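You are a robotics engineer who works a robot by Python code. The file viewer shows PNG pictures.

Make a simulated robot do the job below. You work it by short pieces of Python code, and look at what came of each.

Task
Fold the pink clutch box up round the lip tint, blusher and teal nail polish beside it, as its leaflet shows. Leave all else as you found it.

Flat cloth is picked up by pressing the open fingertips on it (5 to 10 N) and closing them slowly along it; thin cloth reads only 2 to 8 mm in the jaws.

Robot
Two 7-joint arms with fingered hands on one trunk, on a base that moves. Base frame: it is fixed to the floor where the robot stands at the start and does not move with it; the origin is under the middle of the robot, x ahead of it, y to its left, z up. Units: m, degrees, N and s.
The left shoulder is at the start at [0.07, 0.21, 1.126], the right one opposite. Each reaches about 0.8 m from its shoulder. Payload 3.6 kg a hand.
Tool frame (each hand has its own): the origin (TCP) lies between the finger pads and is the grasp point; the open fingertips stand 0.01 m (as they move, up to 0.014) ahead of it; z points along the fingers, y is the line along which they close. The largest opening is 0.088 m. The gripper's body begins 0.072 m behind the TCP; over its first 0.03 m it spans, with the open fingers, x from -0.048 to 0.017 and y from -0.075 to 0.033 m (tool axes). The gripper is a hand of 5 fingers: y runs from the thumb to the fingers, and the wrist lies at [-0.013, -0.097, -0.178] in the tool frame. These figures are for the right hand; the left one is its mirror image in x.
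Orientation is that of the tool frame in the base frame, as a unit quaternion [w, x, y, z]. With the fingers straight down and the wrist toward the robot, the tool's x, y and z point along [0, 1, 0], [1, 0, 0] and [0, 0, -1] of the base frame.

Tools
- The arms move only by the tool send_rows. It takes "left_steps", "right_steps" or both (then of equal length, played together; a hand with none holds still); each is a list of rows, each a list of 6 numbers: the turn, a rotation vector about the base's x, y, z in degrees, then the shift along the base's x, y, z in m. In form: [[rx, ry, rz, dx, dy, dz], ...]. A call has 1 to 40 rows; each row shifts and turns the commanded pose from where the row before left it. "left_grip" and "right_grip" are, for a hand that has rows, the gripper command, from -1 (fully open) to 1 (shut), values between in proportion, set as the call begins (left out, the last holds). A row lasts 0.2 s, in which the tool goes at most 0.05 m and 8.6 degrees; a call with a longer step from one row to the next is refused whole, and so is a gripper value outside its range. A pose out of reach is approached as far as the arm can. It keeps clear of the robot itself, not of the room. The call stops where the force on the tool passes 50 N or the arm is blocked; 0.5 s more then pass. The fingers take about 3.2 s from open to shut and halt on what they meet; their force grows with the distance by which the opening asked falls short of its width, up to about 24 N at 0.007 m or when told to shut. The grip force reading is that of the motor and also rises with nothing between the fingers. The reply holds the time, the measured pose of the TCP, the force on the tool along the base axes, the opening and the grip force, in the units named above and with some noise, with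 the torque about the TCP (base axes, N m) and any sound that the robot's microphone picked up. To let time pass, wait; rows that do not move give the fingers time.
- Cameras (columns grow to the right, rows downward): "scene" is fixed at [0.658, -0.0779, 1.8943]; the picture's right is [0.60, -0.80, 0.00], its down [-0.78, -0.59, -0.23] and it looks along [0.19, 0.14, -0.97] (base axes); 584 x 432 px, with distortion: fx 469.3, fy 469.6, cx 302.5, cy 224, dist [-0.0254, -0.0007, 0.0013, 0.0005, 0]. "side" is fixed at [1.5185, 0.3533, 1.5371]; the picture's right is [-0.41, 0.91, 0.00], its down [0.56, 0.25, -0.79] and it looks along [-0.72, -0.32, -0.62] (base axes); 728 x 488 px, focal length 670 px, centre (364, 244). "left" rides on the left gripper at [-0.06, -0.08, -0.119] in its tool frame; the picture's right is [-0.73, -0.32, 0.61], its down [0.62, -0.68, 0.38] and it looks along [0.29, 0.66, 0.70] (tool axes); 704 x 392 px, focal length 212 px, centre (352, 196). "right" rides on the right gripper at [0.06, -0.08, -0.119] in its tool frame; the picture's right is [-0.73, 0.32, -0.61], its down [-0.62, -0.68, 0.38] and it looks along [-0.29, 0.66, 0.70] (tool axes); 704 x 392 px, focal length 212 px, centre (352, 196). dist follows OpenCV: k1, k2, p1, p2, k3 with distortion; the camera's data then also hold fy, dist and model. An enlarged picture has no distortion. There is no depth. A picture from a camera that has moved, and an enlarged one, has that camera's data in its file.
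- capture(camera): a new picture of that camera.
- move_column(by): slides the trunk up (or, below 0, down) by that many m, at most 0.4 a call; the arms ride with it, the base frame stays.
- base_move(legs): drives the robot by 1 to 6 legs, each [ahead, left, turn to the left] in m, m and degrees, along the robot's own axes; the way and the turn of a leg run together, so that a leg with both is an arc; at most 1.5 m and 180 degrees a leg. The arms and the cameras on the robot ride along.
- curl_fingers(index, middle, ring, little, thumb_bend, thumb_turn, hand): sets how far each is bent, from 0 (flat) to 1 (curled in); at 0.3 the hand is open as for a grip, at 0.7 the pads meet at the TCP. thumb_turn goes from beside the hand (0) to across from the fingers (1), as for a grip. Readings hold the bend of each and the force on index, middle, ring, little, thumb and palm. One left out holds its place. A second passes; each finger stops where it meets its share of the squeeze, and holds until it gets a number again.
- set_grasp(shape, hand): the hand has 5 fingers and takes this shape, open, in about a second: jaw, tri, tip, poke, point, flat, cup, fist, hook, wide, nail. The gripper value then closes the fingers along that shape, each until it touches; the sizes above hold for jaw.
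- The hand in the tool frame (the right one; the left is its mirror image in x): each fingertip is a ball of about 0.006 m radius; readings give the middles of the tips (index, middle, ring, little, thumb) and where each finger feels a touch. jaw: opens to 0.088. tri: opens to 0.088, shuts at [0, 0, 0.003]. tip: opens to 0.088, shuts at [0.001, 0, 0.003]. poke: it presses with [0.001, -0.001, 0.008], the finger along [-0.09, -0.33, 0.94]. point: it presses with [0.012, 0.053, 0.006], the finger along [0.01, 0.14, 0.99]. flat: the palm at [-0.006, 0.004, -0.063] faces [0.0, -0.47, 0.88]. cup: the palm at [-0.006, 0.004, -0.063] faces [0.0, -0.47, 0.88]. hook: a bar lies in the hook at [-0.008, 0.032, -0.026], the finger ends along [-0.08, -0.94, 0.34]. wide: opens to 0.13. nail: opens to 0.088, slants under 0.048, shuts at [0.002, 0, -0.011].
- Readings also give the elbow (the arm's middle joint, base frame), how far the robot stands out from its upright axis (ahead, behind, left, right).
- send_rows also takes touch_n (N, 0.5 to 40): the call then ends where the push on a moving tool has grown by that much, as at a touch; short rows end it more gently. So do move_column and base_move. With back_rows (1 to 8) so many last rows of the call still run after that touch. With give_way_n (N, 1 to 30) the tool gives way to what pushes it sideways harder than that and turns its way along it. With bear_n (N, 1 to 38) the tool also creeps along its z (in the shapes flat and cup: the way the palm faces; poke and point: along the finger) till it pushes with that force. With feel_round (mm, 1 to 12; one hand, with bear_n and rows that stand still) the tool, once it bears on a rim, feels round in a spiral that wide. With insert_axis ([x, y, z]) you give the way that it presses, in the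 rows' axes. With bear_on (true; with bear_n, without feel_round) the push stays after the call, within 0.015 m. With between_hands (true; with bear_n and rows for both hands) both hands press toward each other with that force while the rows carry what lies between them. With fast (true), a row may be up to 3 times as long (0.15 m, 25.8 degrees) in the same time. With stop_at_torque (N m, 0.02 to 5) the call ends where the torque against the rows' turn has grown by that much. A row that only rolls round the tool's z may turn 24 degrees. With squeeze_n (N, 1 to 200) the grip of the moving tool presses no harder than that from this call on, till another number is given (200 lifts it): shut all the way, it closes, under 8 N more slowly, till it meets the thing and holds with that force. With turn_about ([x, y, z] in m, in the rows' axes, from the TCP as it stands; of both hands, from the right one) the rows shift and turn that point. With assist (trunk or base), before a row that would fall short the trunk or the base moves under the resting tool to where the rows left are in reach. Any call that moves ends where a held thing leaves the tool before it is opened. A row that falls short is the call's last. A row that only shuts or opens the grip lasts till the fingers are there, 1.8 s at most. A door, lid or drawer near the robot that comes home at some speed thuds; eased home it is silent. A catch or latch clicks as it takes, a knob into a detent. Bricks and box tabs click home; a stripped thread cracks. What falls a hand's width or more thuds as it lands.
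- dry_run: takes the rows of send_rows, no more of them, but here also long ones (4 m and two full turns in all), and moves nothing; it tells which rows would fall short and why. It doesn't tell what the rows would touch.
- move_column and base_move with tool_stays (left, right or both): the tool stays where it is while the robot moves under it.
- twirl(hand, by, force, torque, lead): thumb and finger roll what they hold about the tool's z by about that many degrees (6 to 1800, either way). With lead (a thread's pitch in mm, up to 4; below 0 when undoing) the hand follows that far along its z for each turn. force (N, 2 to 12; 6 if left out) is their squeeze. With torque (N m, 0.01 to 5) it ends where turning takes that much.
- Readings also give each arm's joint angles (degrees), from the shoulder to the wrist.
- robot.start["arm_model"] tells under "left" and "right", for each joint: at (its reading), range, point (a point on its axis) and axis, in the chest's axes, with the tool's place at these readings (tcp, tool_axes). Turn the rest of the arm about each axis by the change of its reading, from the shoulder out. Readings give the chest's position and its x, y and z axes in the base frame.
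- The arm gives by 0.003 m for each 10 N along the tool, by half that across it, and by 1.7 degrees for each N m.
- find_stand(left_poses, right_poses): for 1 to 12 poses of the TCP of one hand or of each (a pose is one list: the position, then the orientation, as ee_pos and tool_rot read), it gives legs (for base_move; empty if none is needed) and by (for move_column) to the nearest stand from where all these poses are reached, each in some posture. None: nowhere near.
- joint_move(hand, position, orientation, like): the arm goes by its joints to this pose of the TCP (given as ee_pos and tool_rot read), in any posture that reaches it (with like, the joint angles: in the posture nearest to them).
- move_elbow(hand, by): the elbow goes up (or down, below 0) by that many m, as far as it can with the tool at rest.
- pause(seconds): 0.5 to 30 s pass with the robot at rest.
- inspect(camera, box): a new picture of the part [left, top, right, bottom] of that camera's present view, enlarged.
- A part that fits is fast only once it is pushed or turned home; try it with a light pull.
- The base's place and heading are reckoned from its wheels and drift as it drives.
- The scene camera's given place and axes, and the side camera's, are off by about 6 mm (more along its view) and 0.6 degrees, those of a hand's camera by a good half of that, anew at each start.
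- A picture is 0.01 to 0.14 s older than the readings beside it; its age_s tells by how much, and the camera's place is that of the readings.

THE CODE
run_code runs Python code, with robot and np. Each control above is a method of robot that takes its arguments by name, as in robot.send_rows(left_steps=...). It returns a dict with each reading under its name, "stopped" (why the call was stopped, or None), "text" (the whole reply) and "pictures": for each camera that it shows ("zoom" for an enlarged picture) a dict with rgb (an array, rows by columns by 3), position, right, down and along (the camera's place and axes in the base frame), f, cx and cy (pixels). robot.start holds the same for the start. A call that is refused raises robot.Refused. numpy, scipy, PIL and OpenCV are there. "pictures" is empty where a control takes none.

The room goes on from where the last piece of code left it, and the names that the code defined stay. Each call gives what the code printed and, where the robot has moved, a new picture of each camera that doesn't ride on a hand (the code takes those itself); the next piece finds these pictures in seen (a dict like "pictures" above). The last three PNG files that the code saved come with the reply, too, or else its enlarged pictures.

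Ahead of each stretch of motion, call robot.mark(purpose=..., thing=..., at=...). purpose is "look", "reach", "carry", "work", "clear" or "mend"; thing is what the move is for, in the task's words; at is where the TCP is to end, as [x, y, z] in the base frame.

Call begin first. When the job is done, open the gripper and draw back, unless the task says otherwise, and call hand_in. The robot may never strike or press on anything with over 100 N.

Request:
begin()

```text
The code runs in /workdir/runs/start0.
time: 0.0
left_ee_pos: [0.526, 0.2147, 1.0314]
left_tool_rot: [0.0, 0.706, 0.709, 0.0]
left_wrist_force: [-0.3, 0.2, 0.6]
left_ft_torque: [-0.01, -0.03, -0.01]
left_width: 0.0879
left_grasp_force: 0.1
left_shape: jaw
left_bend: [0.3, 0.3, 0.3, 0.3, 0.3, 0.97]
left_finger forces: [0.1, 0.1, 0.0, 0.1, 0.1, 0.0]
left_fingertips: [[-0.005, 0.0489, 0.0021], [0.0091, 0.0501, 0.0032], [0.0237, 0.0492, 0.0004], [0.0359, 0.0483, -0.0155], [0.001, -0.05, 0.0015]]
left_joint angles: [96.8, 58.3, -82.0, 115.8, 67.9, -80.9, 58.3]
left_elbow: [0.2537, 0.4595, 1.1522]
right_ee_pos: [0.4915, -0.2845, 1.0107]
right_tool_rot: [0.0, 0.708, 0.706, -0.001]
right_wrist_force: [0.1, -0.2, -0.2]
right_ft_torque: [0.01, 0.02, -0.02]
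right_width: 0.0878
right_grasp_force: 0.0
right_shape: jaw
right_bend: [0.3, 0.3, 0.3, 0.3, 0.3, 0.97]
right_finger forces: [0.1, 0.0, 0.0, 0.0, 0.0, 0.1]
right_fingertips: [[0.0051, 0.0481, 0.0022], [-0.0086, 0.0505, 0.003], [-0.0236, 0.0504, -0.0005], [-0.036, 0.0474, -0.0155], [0.0003, -0.0495, 0.0005]]
right_joint angles: [-21.3, 127.0, 17.8, 122.3, 81.6, -41.8, 60.8]
right_elbow: [0.1664, -0.4517, 1.295]
trunk travel left (down, up): [-0.661, 0.279]
robot x, y, heading: [0.0025, -0.0031, -0.2]
stands out: [0.59, 0.267, 0.523, 0.529]
chest position: [0.0034, -0.0002, 1.1249]
chest axes: [[1.0, 0.0, -0.0024], [0.0, 1.0, 0.0001], [0.0024, -0.0001, 1.0]]
at 0 s; pictures: scene, side
```

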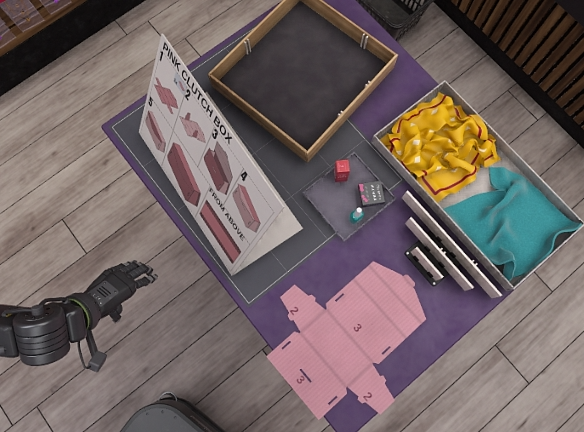

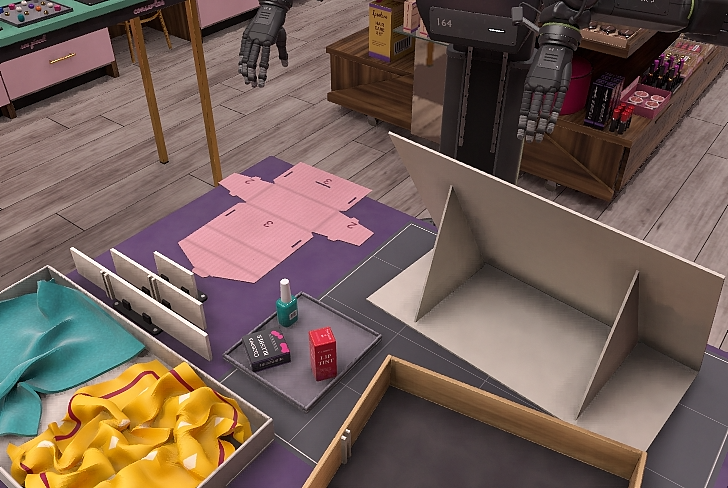

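```python
from PIL import Image
import cv2
def save(p,name,scale=1):
    im=Image.fromarray(p['rgb'])
    if scale!=1: im=im.resize((int(im.width*scale),int(im.height*scale)),Image.LANCZOS)
    im.save(name)
r=robot.inspect(camera='scene',box=[120,25,320,285])
z1=r['pictures']['zoom']; print(z1['rgb'].shape, {k:v for k,v in z1.items() if k!='rgb'})
save(z1,'a.png')
r=robot.inspect(camera='scene',box=[255,250,440,430])
z2=r['pictures']['zoom']; save(z2,'b.png')
r=robot.inspect(camera='side',box=[165,145,390,300])
z3=r['pictures']['zoom']; save(z3,'c.png')
print(robot.start.keys()); print(robot.start['arm_model'])
```

```text
(436, 584, 3) {'position': array([ 0.658 , -0.0779,  1.8943]), 'right': array([ 0.6039, -0.797 ,  0.    ]), 'down': array([-0.7752, -0.5874, -0.2327]), 'along': array([ 0.1855,  0.1405, -0.9726]), 'f': 780.9, 'cx': 430.8, 'cy': 334.6, 'age_s': 0.023}
dict_keys(['stopped', 'text', 'time', 'left_ee_pos', 'left_tool_rot', 'left_wrist_force', 'left_ft_torque', 'left_width', 'left_grasp_force', 'left_shape', 'left_bend', 'left_finger forces', 'left_fingertips', 'left_joint angles', 'left_elbow', 'right_ee_pos', 'right_tool_rot', 'right_wrist_force', 'right_ft_torque', 'right_width', 'right_grasp_force', 'right_shape', 'right_bend', 'right_finger forces', 'right_fingertips', 'right_joint angles', 'right_elbow', 'trunk travel left (down, up)', 'robot x, y, heading', 'stands out', 'chest position', 'chest axes', 'pictures', 'arm_model'])
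{'left': {'at': [96.82, 58.3, -82.01, 115.84, 67.93, -80.91, 58.27], 'range': [[-66.0, 170.0], [-23.0, 147.0], [-147.0, 147.0], [2.0, 144.0], [-164.0, 164.0], [-81.0, 81.0], [-172.0, 172.0]], 'point': [[0.0672, 0.1425, 0.0003], [0.0672, 0.2104, 0.0003], [0.1153, 0.2887, 0.0061], [0.2511, 0.4563, 0.0268], [0.3227, 0.3938, 0.0491], [0.4238, 0.2276, 0.0864], [0.457, 0.2276, 0.0425]], 'axis': [[0.0, -1.0, 0.0001], [-0.1212, 0.0001, 0.9926], [-0.5216, -0.8508, -0.0636], [0.2374, -0.0731, -0.9687], [-0.5102, 0.8392, -0.1884], [-0.6769, -0.5269, -0.514], [-0.6046, -0.0004, 0.7966]], 'slides': [False, False, False, False, False, False, False], 'tcp': [0.5213, 0.215, -0.0911], 'tool_axes': [[-0.0012, 1.0, -0.0003], [1.0, 0.0012, 0.0035], [0.0035, -0.0003, -1.0]]}, 'right': {'at': [-21.27, 126.99, 17.78, 122.27, 81.59, -41.77, 60.84], 'range': [[-66.0, 170.0], [-23.0, 147.0], [-147.0, 147.0], [2.0, 144.0], [-164.0, 164.0], [-81.0, 81.0], [-172.0, 172.0]], 'point': [[0.0672, -0.1422, 0.0003], [0.0672, -0.2102, 0.0003], [0.0872, -0.2837, 0.052], [0.1622, -0.4498, 0.1692], [0.2488, -0.4124, 0.1441], [0.3893, -0.2972, 0.0654], [0.4226, -0.2972, 0.0216]], 'axis': [[0.0, -1.0, 0.0001], [-0.9328, 0.0, 0.3605], [0.2169, -0.7986, 0.5614], [-0.0107, 0.5731, 0.8194], [0.7095, 0.5818, -0.3976], [0.6954, -0.4871, 0.5283], [0.6049, 0.0, -0.7963]], 'slides': [False, False, False, False, False, False, False], 'tcp': [0.4869, -0.2846, -0.112], 'tool_axes': [[-0.0001, 1.0, -0.0001], [1.0, 0.0001, 0.0039], [0.0039, -0.0001, -1.0]]}}
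at 0 s; pictures: a.png, b.png, c.png
```

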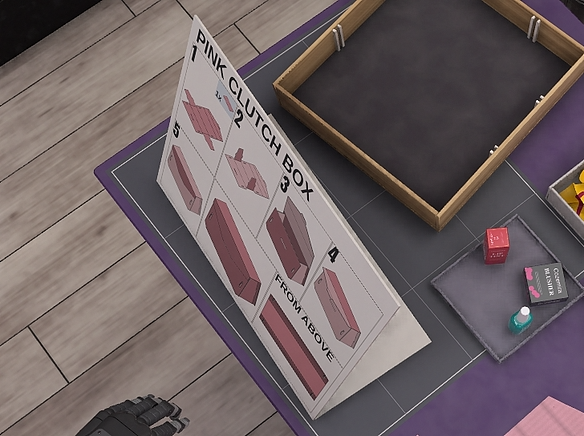

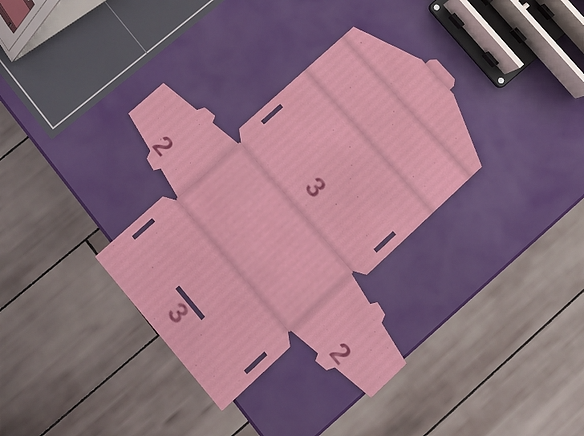

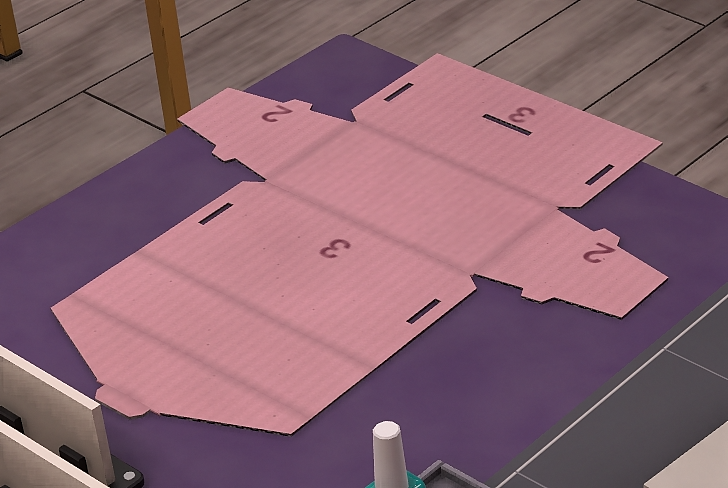

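```python
for c in ['left','right']:
    r=robot.capture(camera=c); p=r['pictures'][c]; save(p,c+'.png',1.5); print({k:v for k,v in p.items() if k!='rgb'})
print({k:v for k,v in robot.start['pictures']['scene'].items() if k!='rgb'})
print({k:v for k,v in robot.start['pictures']['side'].items() if k!='rgb'})
```

```text
{'position': array([0.446 , 0.1551, 1.1521]), 'right': array([-0.3226, -0.7261, -0.6072]), 'down': array([-0.6827,  0.6228, -0.3821]), 'along': array([ 0.6555,  0.2913, -0.6967]), 'f': 212.3, 'cx': 352.0, 'cy': 196.0, 'age_s': 0.018}
{'position': array([ 0.4129, -0.2258,  1.1289]), 'right': array([ 0.3241, -0.7261,  0.6063]), 'down': array([-0.6816, -0.6237, -0.3826]), 'along': array([ 0.6561, -0.2892, -0.6971]), 'f': 212.3, 'cx': 352.0, 'cy': 196.0, 'age_s': 0.047}
{'position': array([ 0.658 , -0.0779,  1.8943]), 'right': array([ 0.6039, -0.797 ,  0.    ]), 'down': array([-0.7752, -0.5874, -0.2327]), 'along': array([ 0.1855,  0.1405, -0.9726]), 'f': 469.3, 'cx': 302.5, 'cy': 224.0, 'fy': 469.6, 'dist': array([-0.0254, -0.0007,  0.0013,  0.0005,  0.    ]), 'model': 'radial', 'age_s': 0.023}
{'position': array([1.5185, 0.3533, 1.5371]), 'right': array([-0.4055,  0.9141,  0.    ]), 'down': array([ 0.5623,  0.2494, -0.7884]), 'along': array([-0.7207, -0.3197, -0.6152]), 'f': 670.4, 'cx': 364.0, 'cy': 244.0, 'age_s': 0.043}
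at 0 s; pictures: left.png, right.png
```

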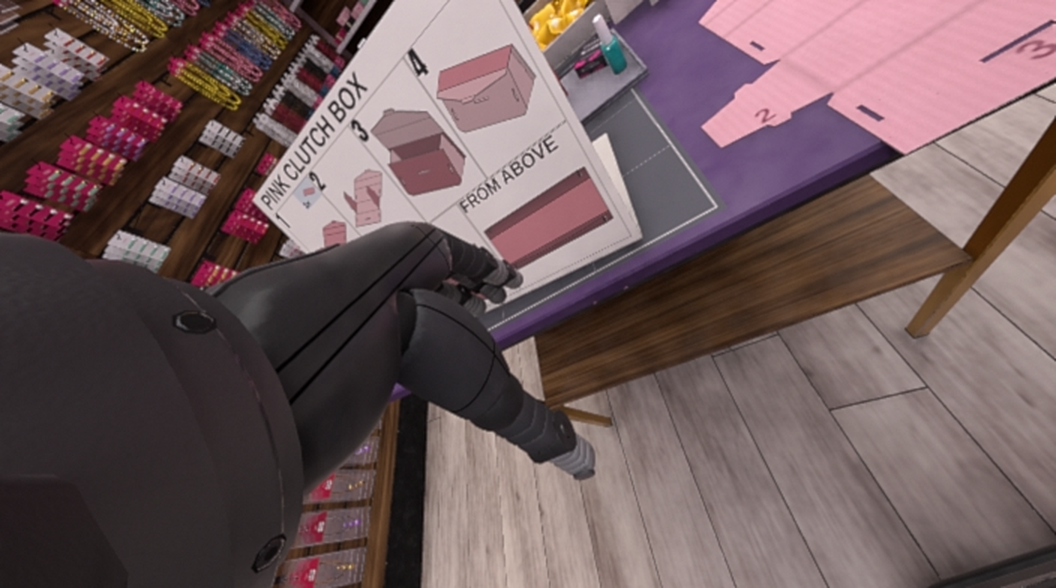

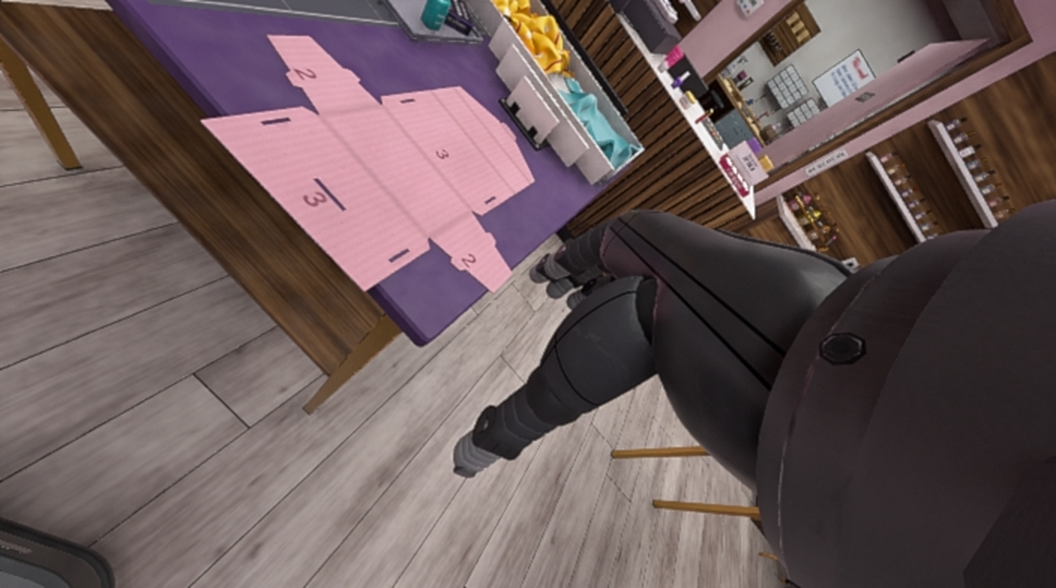

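```python
r=robot.inspect(camera='left',box=[265,10,385,100]); save(r['pictures']['zoom'],'a.png',1.6)
r=robot.inspect(camera='left',box=[220,60,330,140]); save(r['pictures']['zoom'],'b.png',1.6)
r=robot.inspect(camera='left',box=[300,85,430,190]); save(r['pictures']['zoom'],'c.png',1.6)
```

```text
at 0 s; pictures: a.png, b.png, c.png
```

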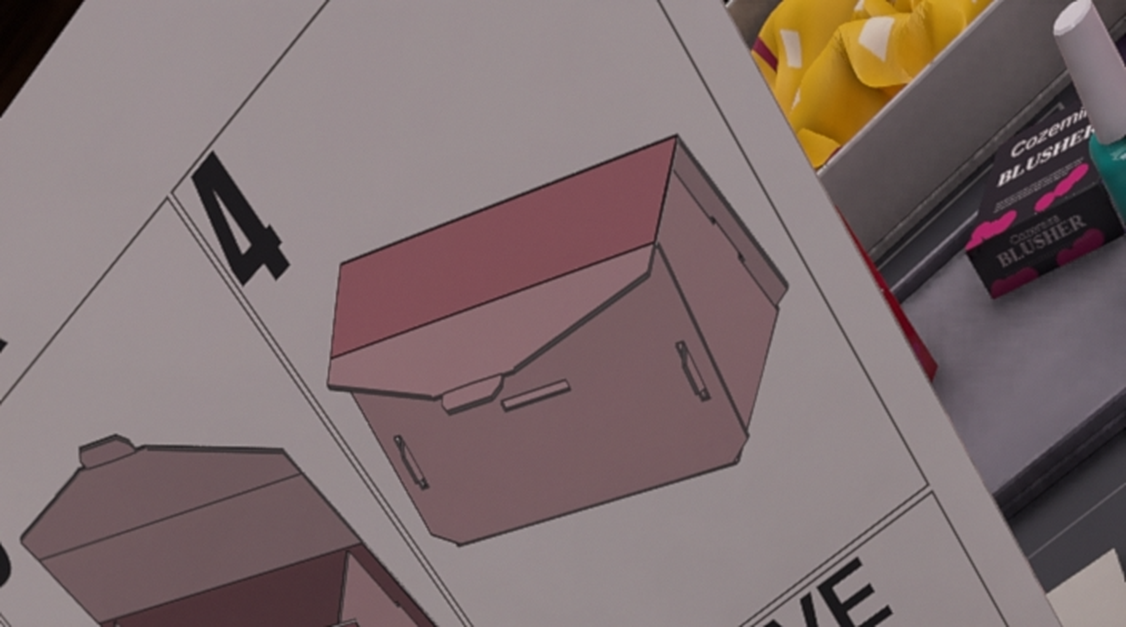

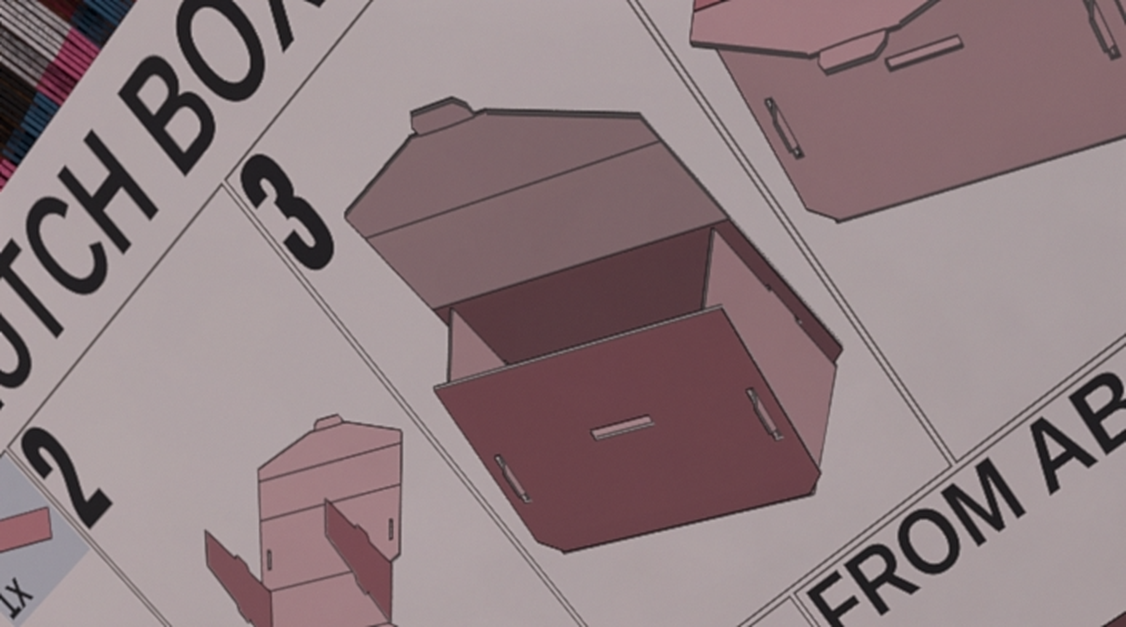

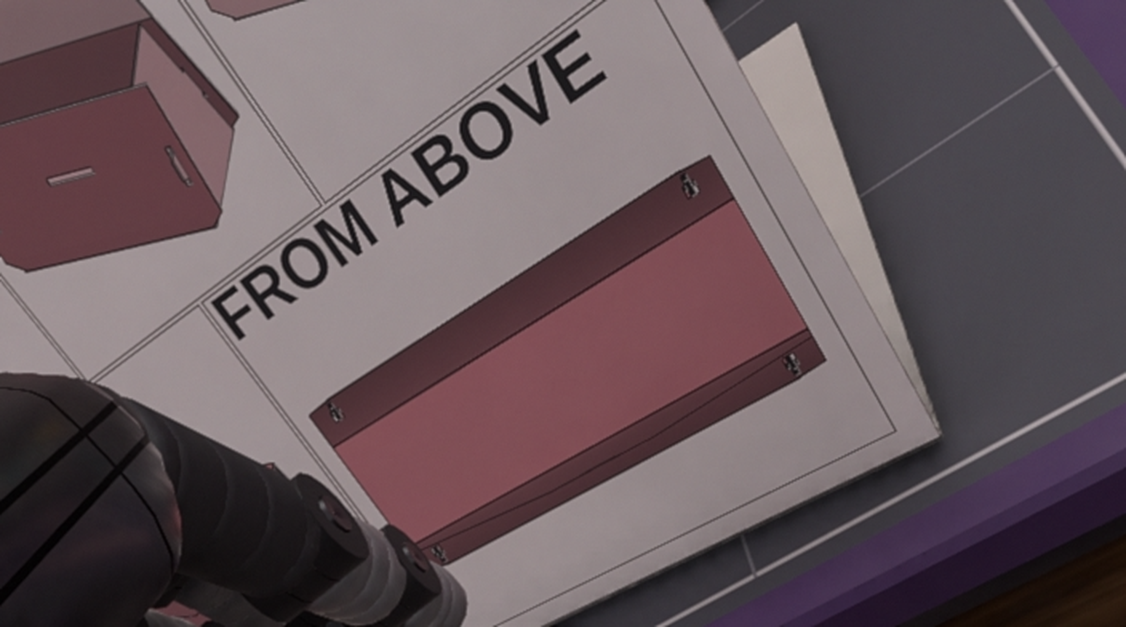

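```python
def ray(p,u,v):
    if 'dist' in p and p.get('dist') is not None:
        K=np.array([[p['f'],0,p['cx']],[0,p.get('fy',p['f']),p['cy']],[0,0,1]])
        x,y=cv2.undistortPoints(np.array([[[u,v]]],float),K,np.array(p['dist'],float))[0,0]
    else:
        x=(u-p['cx'])/p['f']; y=(v-p['cy'])/p['f']
    d=np.array(p['along'])+x*np.array(p['right'])+y*np.array(p['down'])
    return np.array(p['position']),d/np.linalg.norm(d)
def onz(p,u,v,z):
    o,d=ray(p,u,v); return o+d*(z-o[2])/d[2]
def proj(p,P):
    P=np.asarray(P,float); q=P-np.array(p['position'])
    z=q@np.array(p['along']); x=q@np.array(p['right'])/z; y=q@np.array(p['down'])/z
    if 'dist' in p and p.get('dist') is not None:
        k1,k2,p1,p2,k3=p['dist']; r2=x*x+y*y; s=1+k1*r2+k2*r2*r2+k3*r2**3
        x,y=x*s+2*p1*x*y+p2*(r2+2*x*x), y*s+p1*(r2+2*y*y)+2*p2*x*y
    return np.stack([p['cx']+p['f']*x,p['cy']+p.get('fy',p['f'])*y],-1)
def tri(*obs):
    A=np.zeros((3,3));b=np.zeros(3);rs=[]
    for p,u,v in obs:
        o,d=ray(p,u,v);M=np.eye(3)-np.outer(d,d);A+=M;b+=M@o;rs.append((o,M))
    X=np.linalg.solve(A,b); return X,[float(np.linalg.norm(M@(X-o))) for o,M in rs]
def zoom(cam,box):
    return robot.inspect(camera=cam,box=[int(round(b)) for b in box])['pictures']['zoom']
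def warp(p,O,U,V,w,h):
    ii,jj=np.meshgrid(np.arange(w),np.arange(h))
    P=np.array(O)+ii[...,None]*np.array(U)+jj[...,None]*np.array(V)
    uv=proj(p,P).astype(np.float32)
    im=cv2.remap(p['rgb'],uv[...,0],uv[...,1],cv2.INTER_CUBIC)
    m=(uv[...,0]>1)&(uv[...,1]>1)&(uv[...,0]<p['rgb'].shape[1]-2)&(uv[...,1]<p['rgb'].shape[0]-2)
    return im,m
S0=robot.start['pictures']['scene']; D0=robot.start['pictures']['side']
TR,e=tri((z1,399,305),(D0,389,132)); print(TR,e)
for a,b in [((96,256),(662,144)),((222,409),(437,54)),((353,27),(291,433)),((481,166),(52,308)),((128,110),(668,277)),((164,84),(622,317)),((371,397),(229,88)),((407,367),(178,120))]:
    print(tri((z2,*a),(z3,*b)))
```

```text
[0.8105923  0.07611512 1.12526836] [0.001901876309717724, 0.0019018763097177545]
(array([ 0.58063389, -0.04409408,  0.86518826]), [0.0022312006949499865, 0.0022312006949500337])
(array([ 0.54748979, -0.20738742,  0.86703234]), [0.003117520837848766, 0.0031175208378489703])
(array([ 0.88306754, -0.10760285,  0.86359772]), [0.0031170316510917367, 0.0031170316510917566])
(array([ 0.84981643, -0.27100674,  0.86457958]), [0.003538520358063093, 0.0035385203580631467])
(array([0.6979358 , 0.01063893, 0.86686074]), [0.002791775008097563, 0.002791775008097481])
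(array([7.35897508e-01, 7.73637392e-05, 8.63787270e-01]), [0.0018528357976804611, 0.001852835797680483])
(array([ 0.63174831, -0.3028547 ,  0.86625461]), [0.0031580662585221227, 0.0031580662585219584])
(array([ 0.67007091, -0.31414618,  0.86317734]), [0.0029691388520918256, 0.0029691388520917943])
at 0 s; pictures: none, as the robot has not moved
```

```python
BR=onz(z1,313,420,0.866); BL=onz(z1,157,183,0.866); print(BR,BL,np.linalg.norm(BR-BL),np.linalg.norm(TR-BR))
U=(BR-BL)/np.linalg.norm(BR-BL); V=(BR-TR); V-=U*(V@U); Hh=np.linalg.norm(V); V/=Hh
s=0.00028; W=int(np.linalg.norm(BR-BL)/s); H=int(Hh/s)
O=BL-V*Hh
acc=np.zeros((H,W,3));cnt=np.zeros((H,W,1))
for x0 in [130,190]:
    for y0 in [25,80,135,170,210]:
        z=zoom('scene',[x0,y0,x0+97,y0+72]); im,m=warp(z,O,U*s,V*s,W,H); acc+=im*m[...,None]; cnt+=m[...,None]
leaf=(acc/np.maximum(cnt,1)).astype(np.uint8); Image.fromarray(leaf).save('a.png')
Image.fromarray(leaf[H//2-30:,:int(W*0.62)]).resize((int(W*0.62*1.6),int((H//2+30)*1.6)),Image.LANCZOS).save('b.png')
```

```text
[0.6679158  0.12454584 0.866     ] [0.79576829 0.51416042 0.866     ] 0.4100558232431903 0.299870304693303
at 0 s; pictures: a.png, b.png
```

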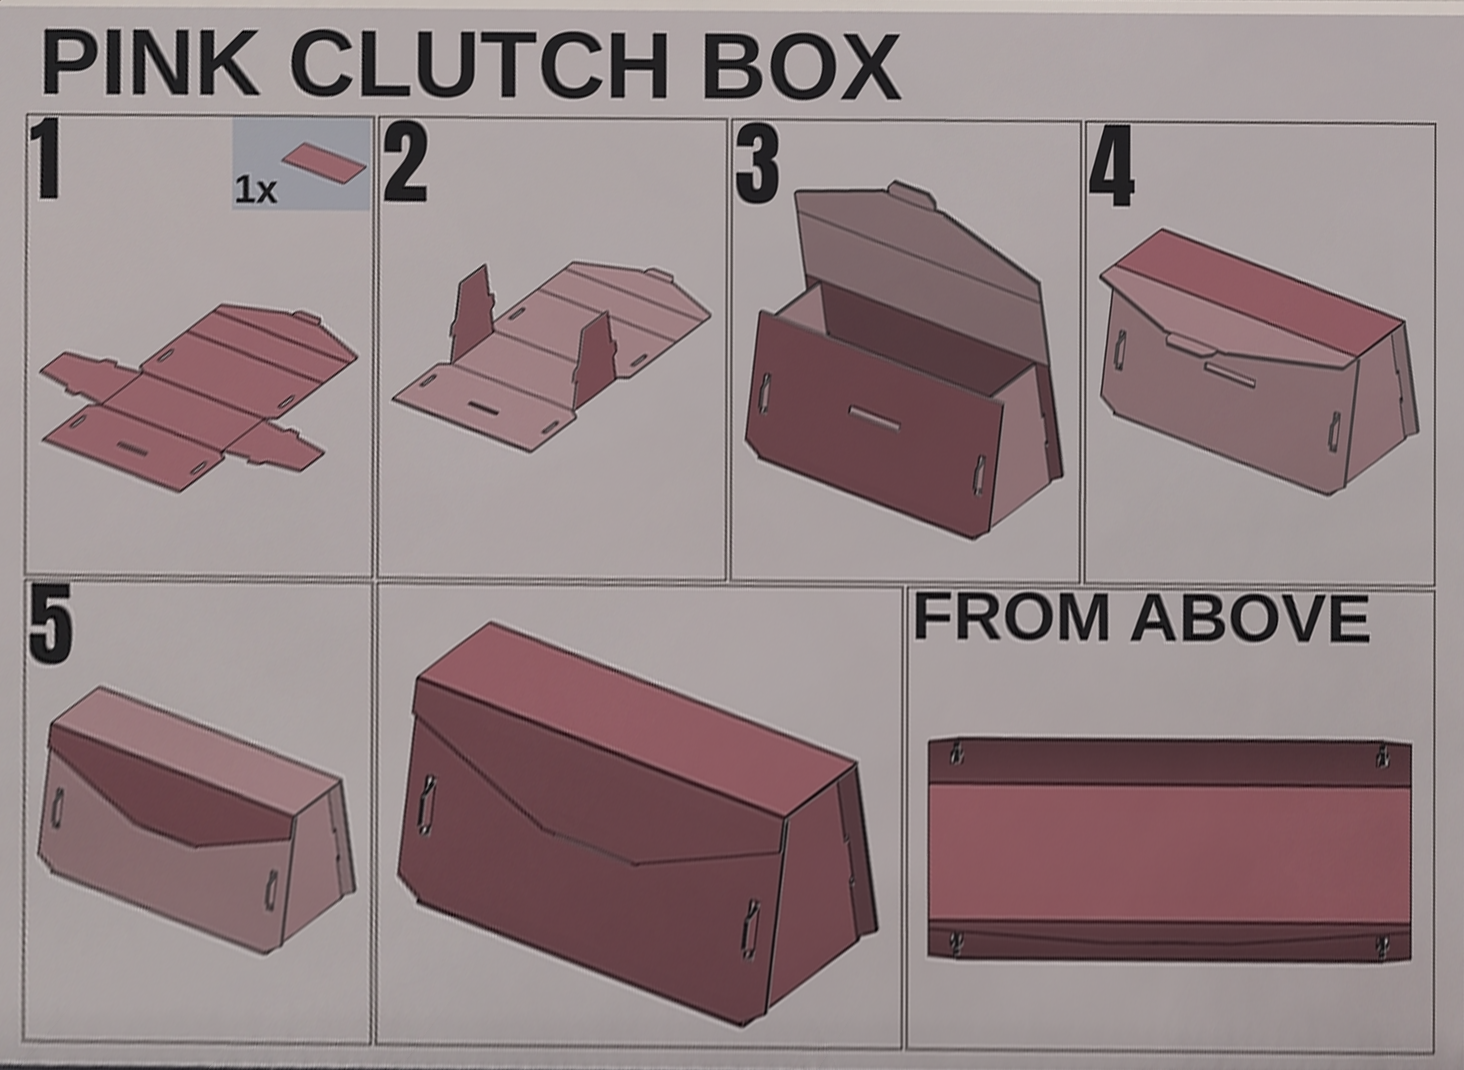

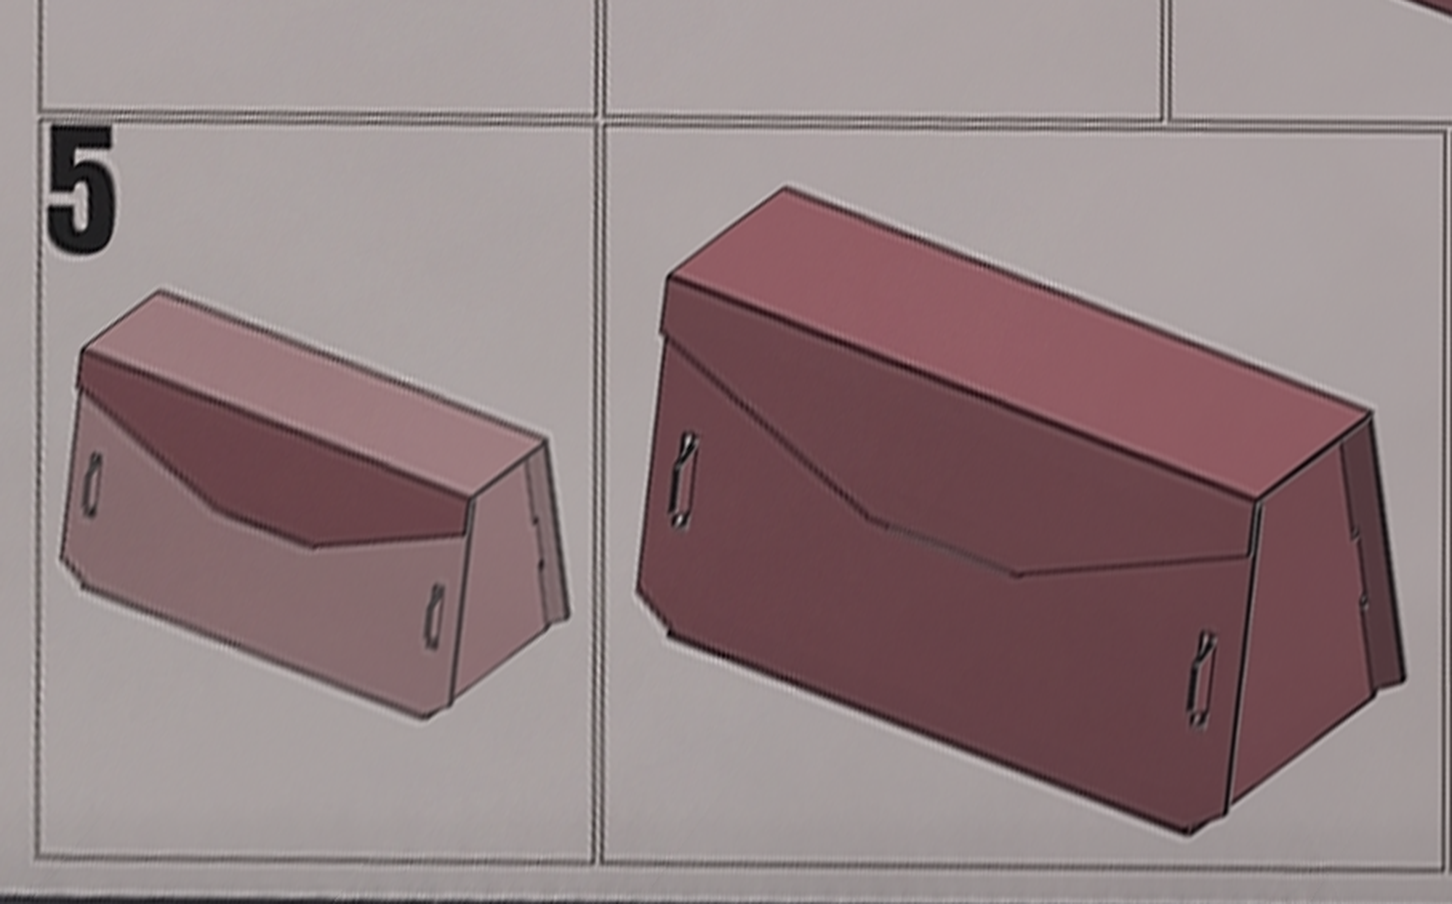

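```python
ZB=0.865
A=onz(z2,96,256,ZB);B=onz(z2,222,409,ZB);C=onz(z2,353,27,ZB);Dd=onz(z2,481,166,ZB)
ex=((C-A)+(Dd-B)); ex/=np.linalg.norm(ex); ey=np.cross([0,0,1],ex); print(ex,np.degrees(np.arctan2(ex[1],ex[0])), (A-B)/np.linalg.norm(A-B))
C0=np.mean([onz(z2,*q,ZB) for q in [(177,199),(240,143),(353,272),(290,331)]],0); print(C0)
def mosaic(cam,O,U,V,W,H,tile=None):
    p0=robot.capture(camera=cam)['pictures'][cam]
    hh,ww=p0['rgb'].shape[:2]
    cs=np.array([O,O+U*W,O+V*H,O+U*W+V*H]); uv=proj(p0,cs); lo=np.maximum(uv.min(0),0); hi=np.minimum(uv.max(0),[ww,hh])
    tw,th=(ww/5.5,hh/5.5) if tile is None else tile
    acc=np.zeros((H,W,3));cnt=np.zeros((H,W,1))
    for x0 in np.arange(lo[0],hi[0],tw*0.9):
        for y0 in np.arange(lo[1],hi[1],th*0.9):
            x=min(x0,ww-tw);y=min(y0,hh-th)
            z=zoom(cam,[x,y,x+tw,y+th]); im,m=warp(z,O,U,V,W,H); acc+=im*m[...,None]; cnt+=m[...,None]
    return (acc/np.maximum(cnt,1)).astype(np.uint8)
s=0.00025
def grid(im,s,y0,x0,step=0.02):
    im=im.copy();H,W=im.shape[:2]
    for k in range(-20,21):
        c=int(round((y0-k*step)/s)); r_=int(round((x0-k*step)/s))
        if 0<=c<W: cv2.line(im,(c,0),(c,12),(255,255,0),1); cv2.putText(im,str(int(round(k*step*1000))),(c-12,26),0,0.4,(255,255,0))
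        if 0<=r_<H: cv2.line(im,(0,r_),(12,r_),(255,255,0),1); cv2.putText(im,str(int(round(k*step*1000))),(14,r_+4),0,0.4,(255,255,0))
    return im
top=mosaic('scene',C0+ex*0.25+ey*0.2,-ey*s,-ex*s,1600,1600)
Image.fromarray(grid(top,s,0.2,0.25)).save('a.png')
```

```text
[ 0.97895117 -0.20409462  0.        ] -11.776504380838233 [0.20347061 0.97908105 0.        ]
[ 0.68292937 -0.14925606  0.865     ]
at 0 s; pictures: a.png
```

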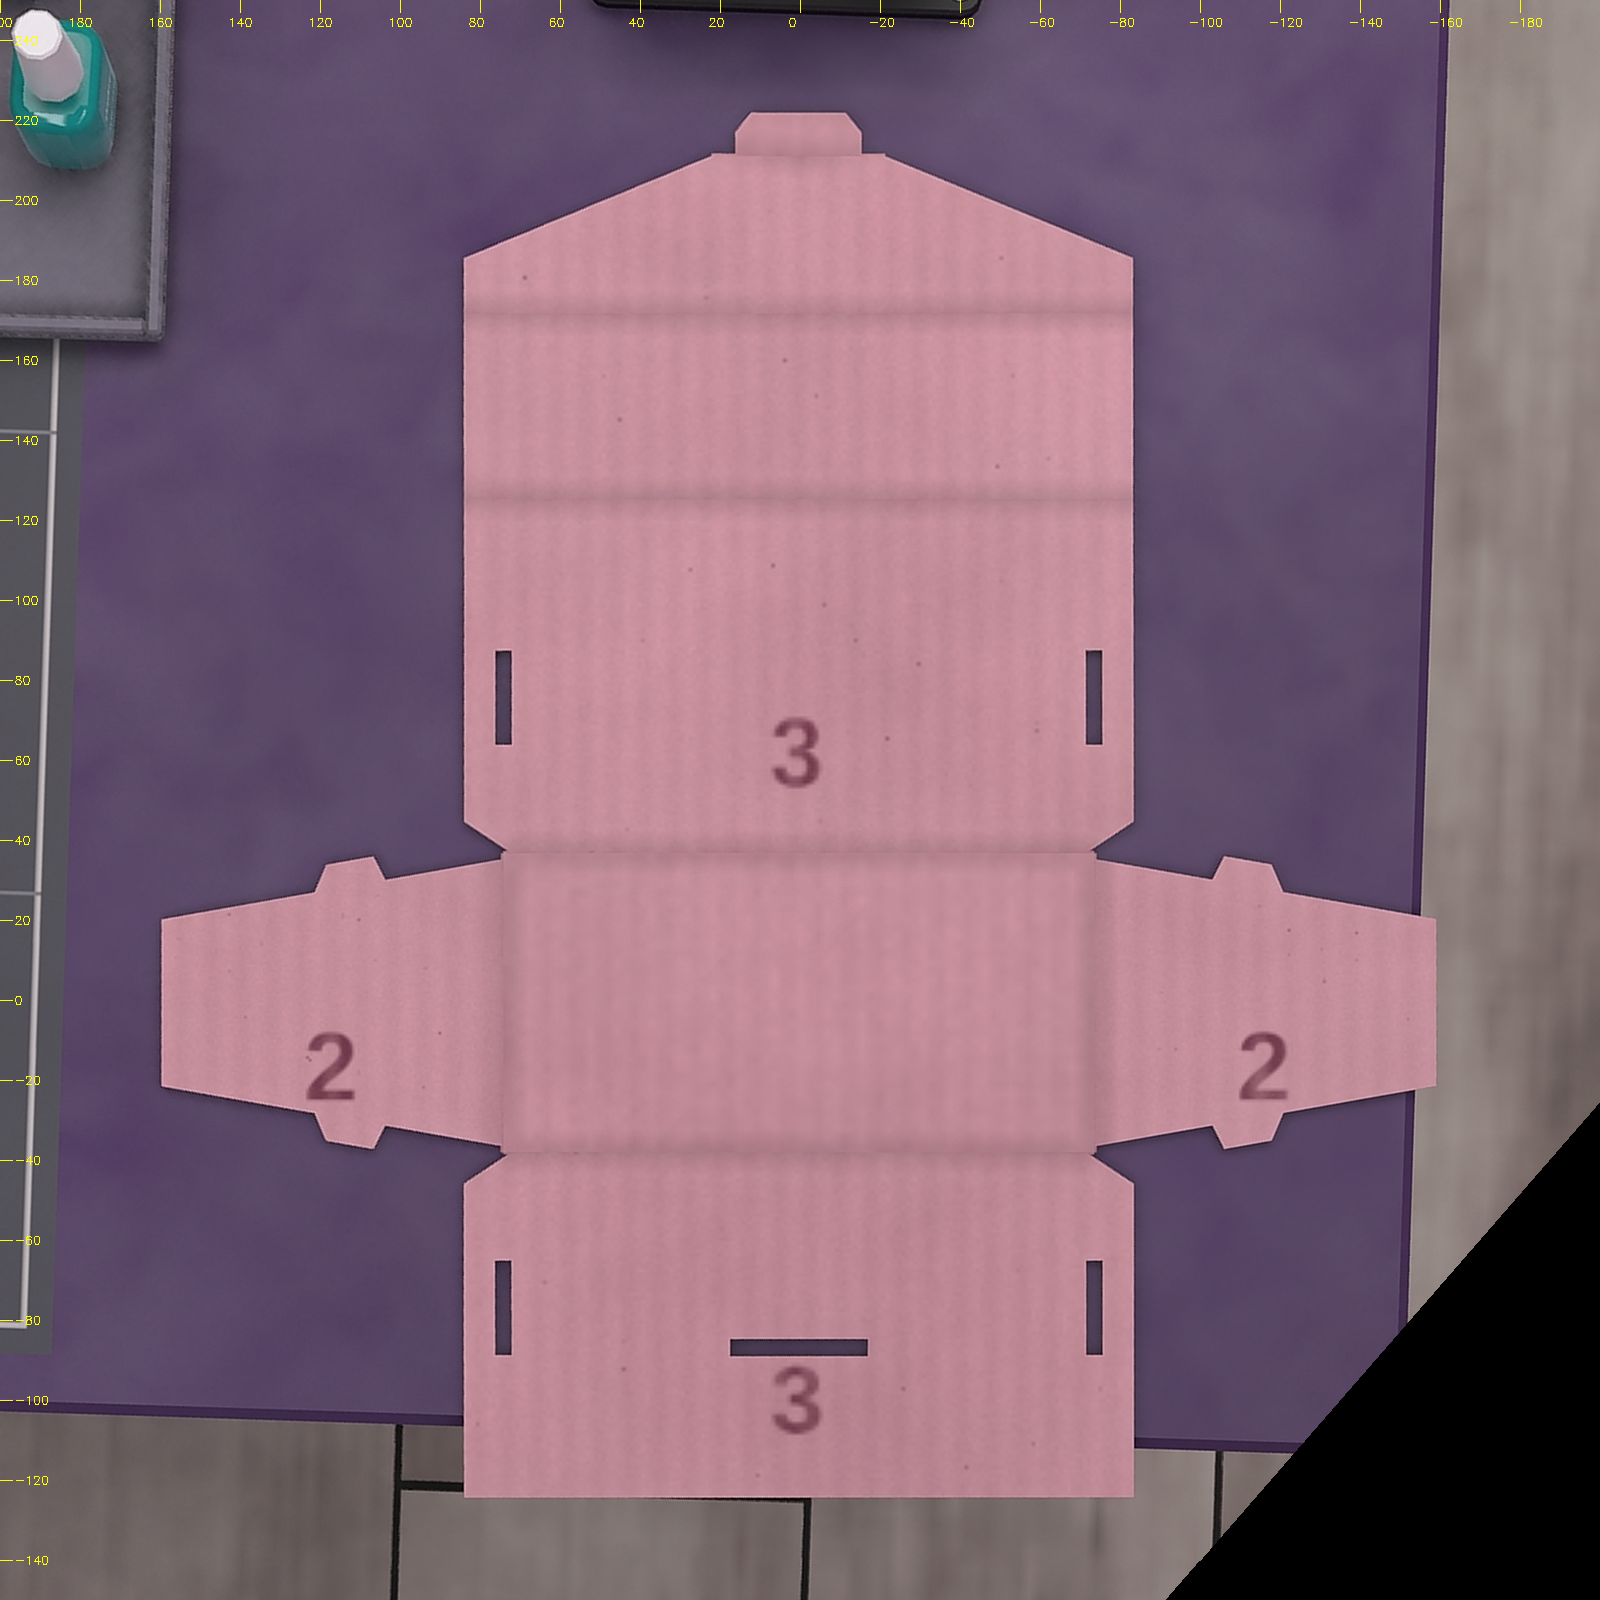

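```python
s=0.0005
top2=mosaic('scene',C0+ex*0.45+ey*0.45,-ey*s,-ex*s,1300,1250,tile=(160,118))
Image.fromarray(grid(top2,s,0.45,0.45,0.05)).save('a.png')
zi1=zoom('scene',[310,150,410,230]); save(zi1,'b.png',2)
zi2=zoom('side',[215,265,390,415]); save(zi2,'c.png',2)
print(zi1['rgb'].shape,zi2['rgb'].shape)
```

```text
(436, 584, 3) (488, 728, 3)
at 0 s; pictures: a.png, b.png, c.png
```

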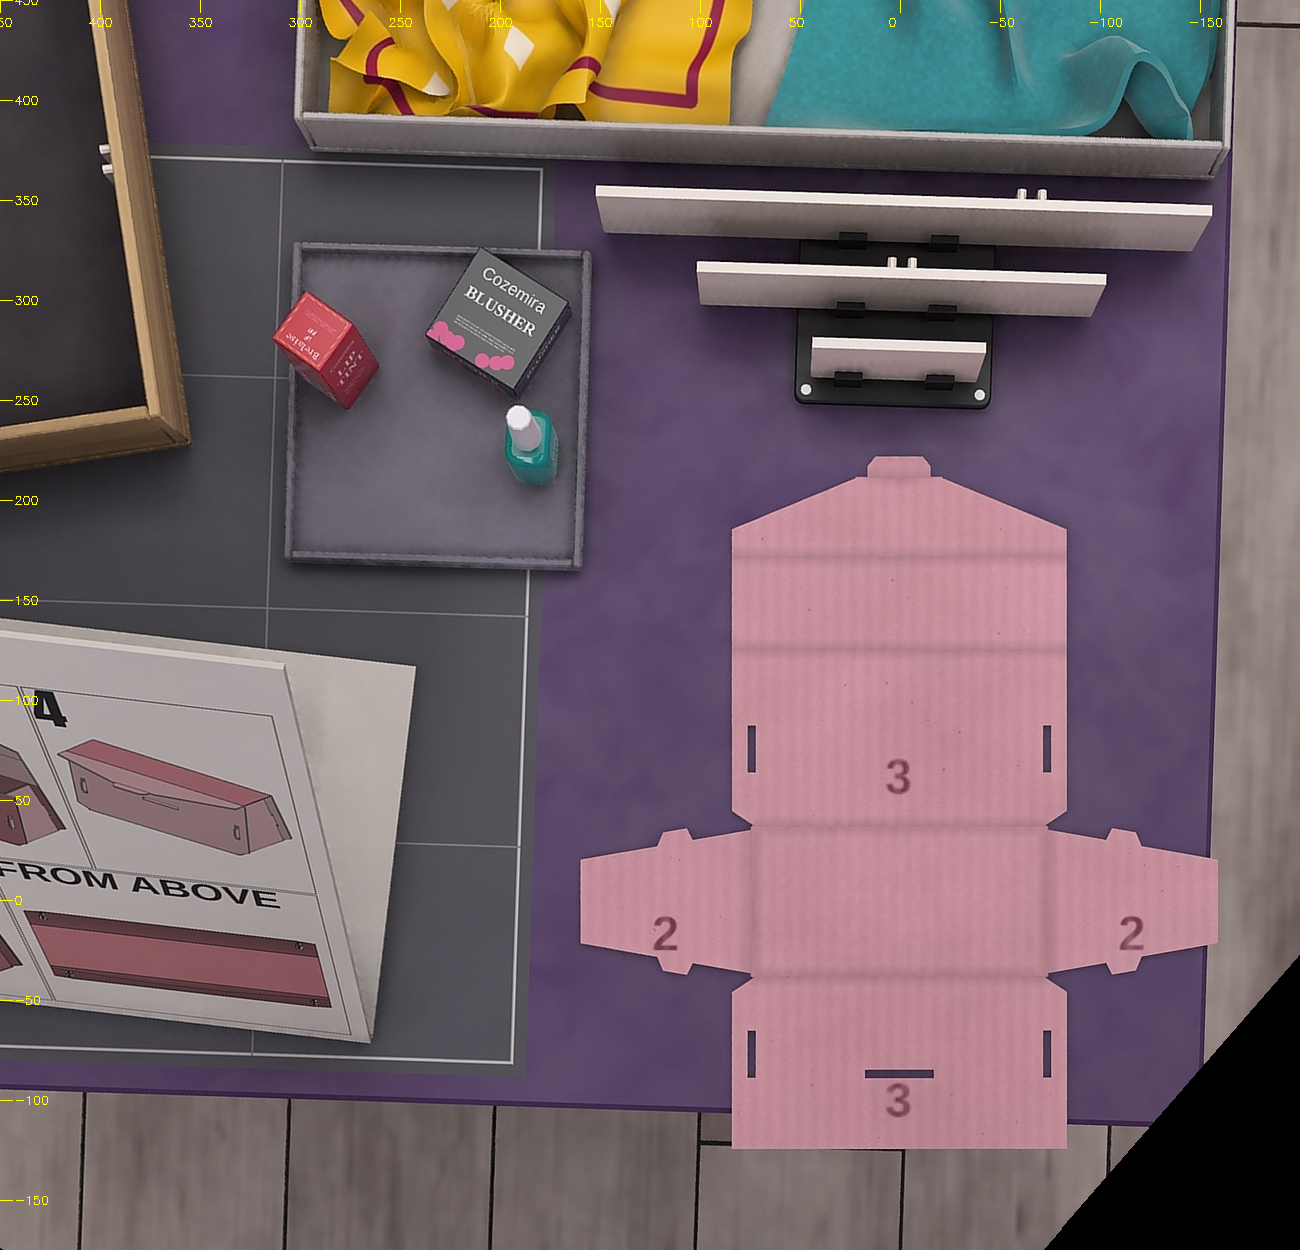

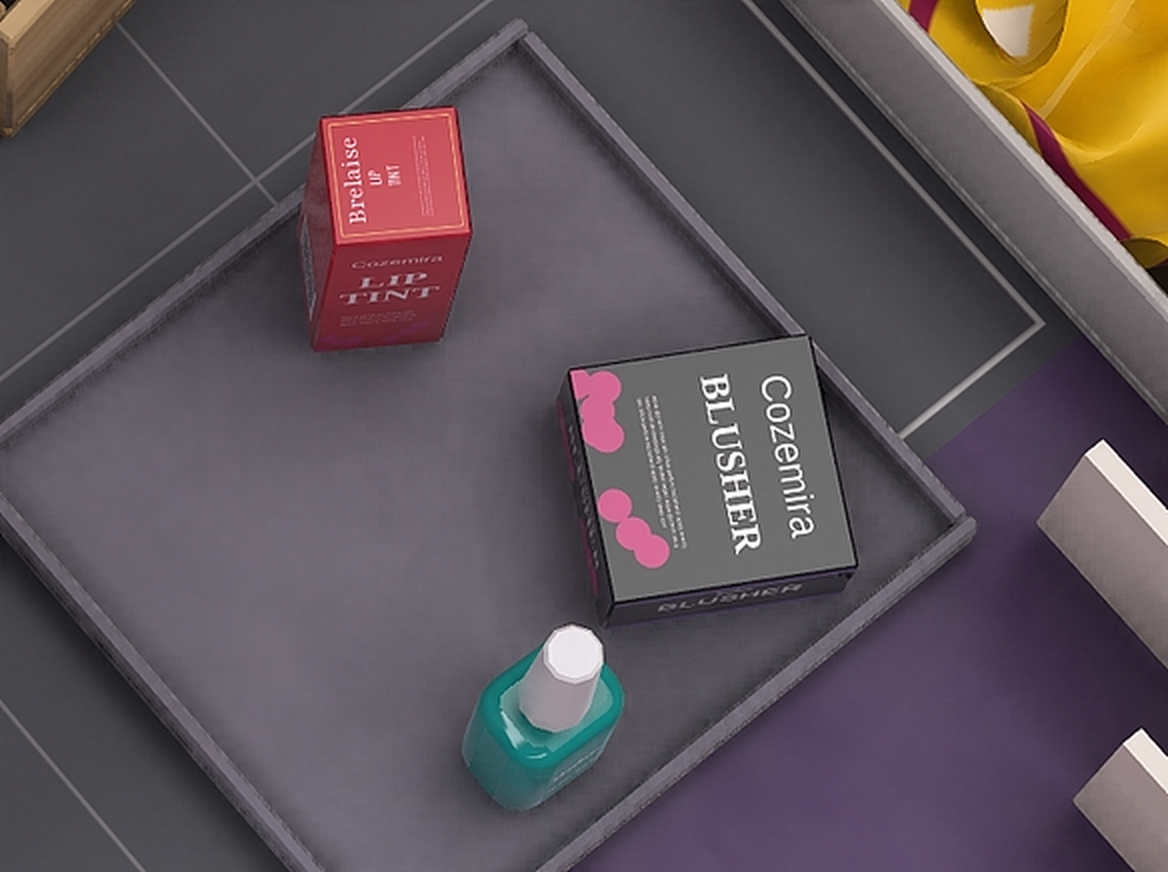

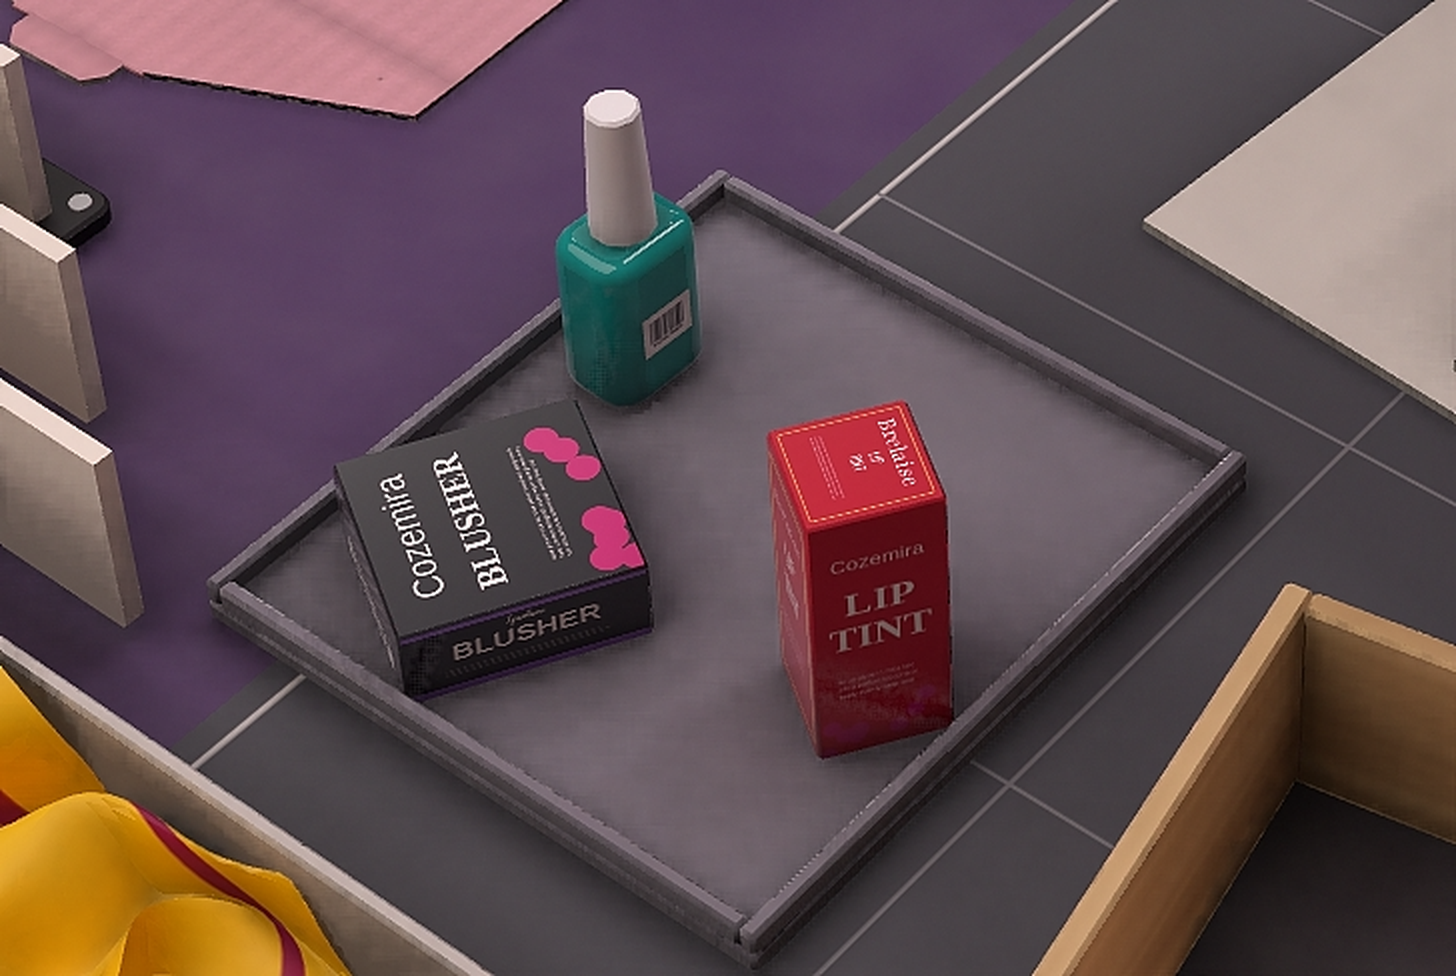

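```python
np.set_printoptions(precision=4,suppress=True)
def box_(P): 
    P=np.array(P)-C0; return np.array([P@ex,P@ey,P[2]])*1000
def t2(a,b): 
    X,e=tri((zi1,a[0]/2,a[1]/2),(zi2,b[0]/2,b[1]/2)); return X,e
pts={'lip1':((321,116),(945,499)),'lip2':((456,106),(806,531)),'lip3':((471,233),(767,431)),'lip4':((334,245),(906,401)),
'bl1':((569,369),(646,566)),'bl2':((811,335),(398,639)),'bl3':((858,567),(333,465)),'bl4':((611,604),(577,400)),'cap':((574,653),(612,108)),
'tray_far_left':((520,22),(745,925)),'tray_far_right':((973,522),(210,582))}
PT={}
for k,(a,b) in pts.items():
    X,e=t2(a,b);PT[k]=X;print(k,X,box_(X),np.round(e,4))
zr=zoom('right',[120,10,370,210]); save(zr,'a.png',2); print(zr['rgb'].shape)
zl=zoom('left',[450,0,704,130]); save(zl,'b.png',2); print(zl['rgb'].shape)
zs=zoom('side',[280,195,385,265]); save(zs,'c.png',2)
```

```text
lip1 [1.0006 0.0875 0.93  ] [262.6726 296.6331  65.0096] [0.002 0.002]
lip2 [1.0188 0.0672 0.93  ] [284.5874 280.4131  65.0174] [0.002 0.002]
lip3 [0.9987 0.0487 0.9305] [268.7191 258.2375  65.5412] [0.0023 0.0023]
lip4 [0.9801 0.0692 0.9301] [246.3628 274.5626  65.104 ] [0.0021 0.0021]
bl1 [1.003  0.0211 0.8848] [278.6081 232.058   19.7712] [0.0025 0.0025]
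bl2 [ 1.0397 -0.0146  0.8842] [321.8061 204.6158  19.2461] [0.0025 0.0025]
bl3 [ 1.0044 -0.0513  0.8847] [294.769  161.4679  19.6911] [0.0028 0.0028]
bl4 [ 0.9672 -0.0152  0.8843] [250.9664 189.2379  19.2653] [0.0025 0.0025]
cap [ 0.9376 -0.0188  0.9407] [222.725  179.7005  75.7149] [0.0024 0.0024]
tray_far_left [1.0649 0.0758 0.8711] [327.9768 298.2677   6.0696] [0.0028 0.0028]
tray_far_right [ 1.032  -0.0648  0.8708] [324.4848 153.8872   5.8452] [0.0032 0.0032]
(392, 704, 3)
(392, 704, 3)
at 0 s; pictures: a.png, b.png, c.png
```

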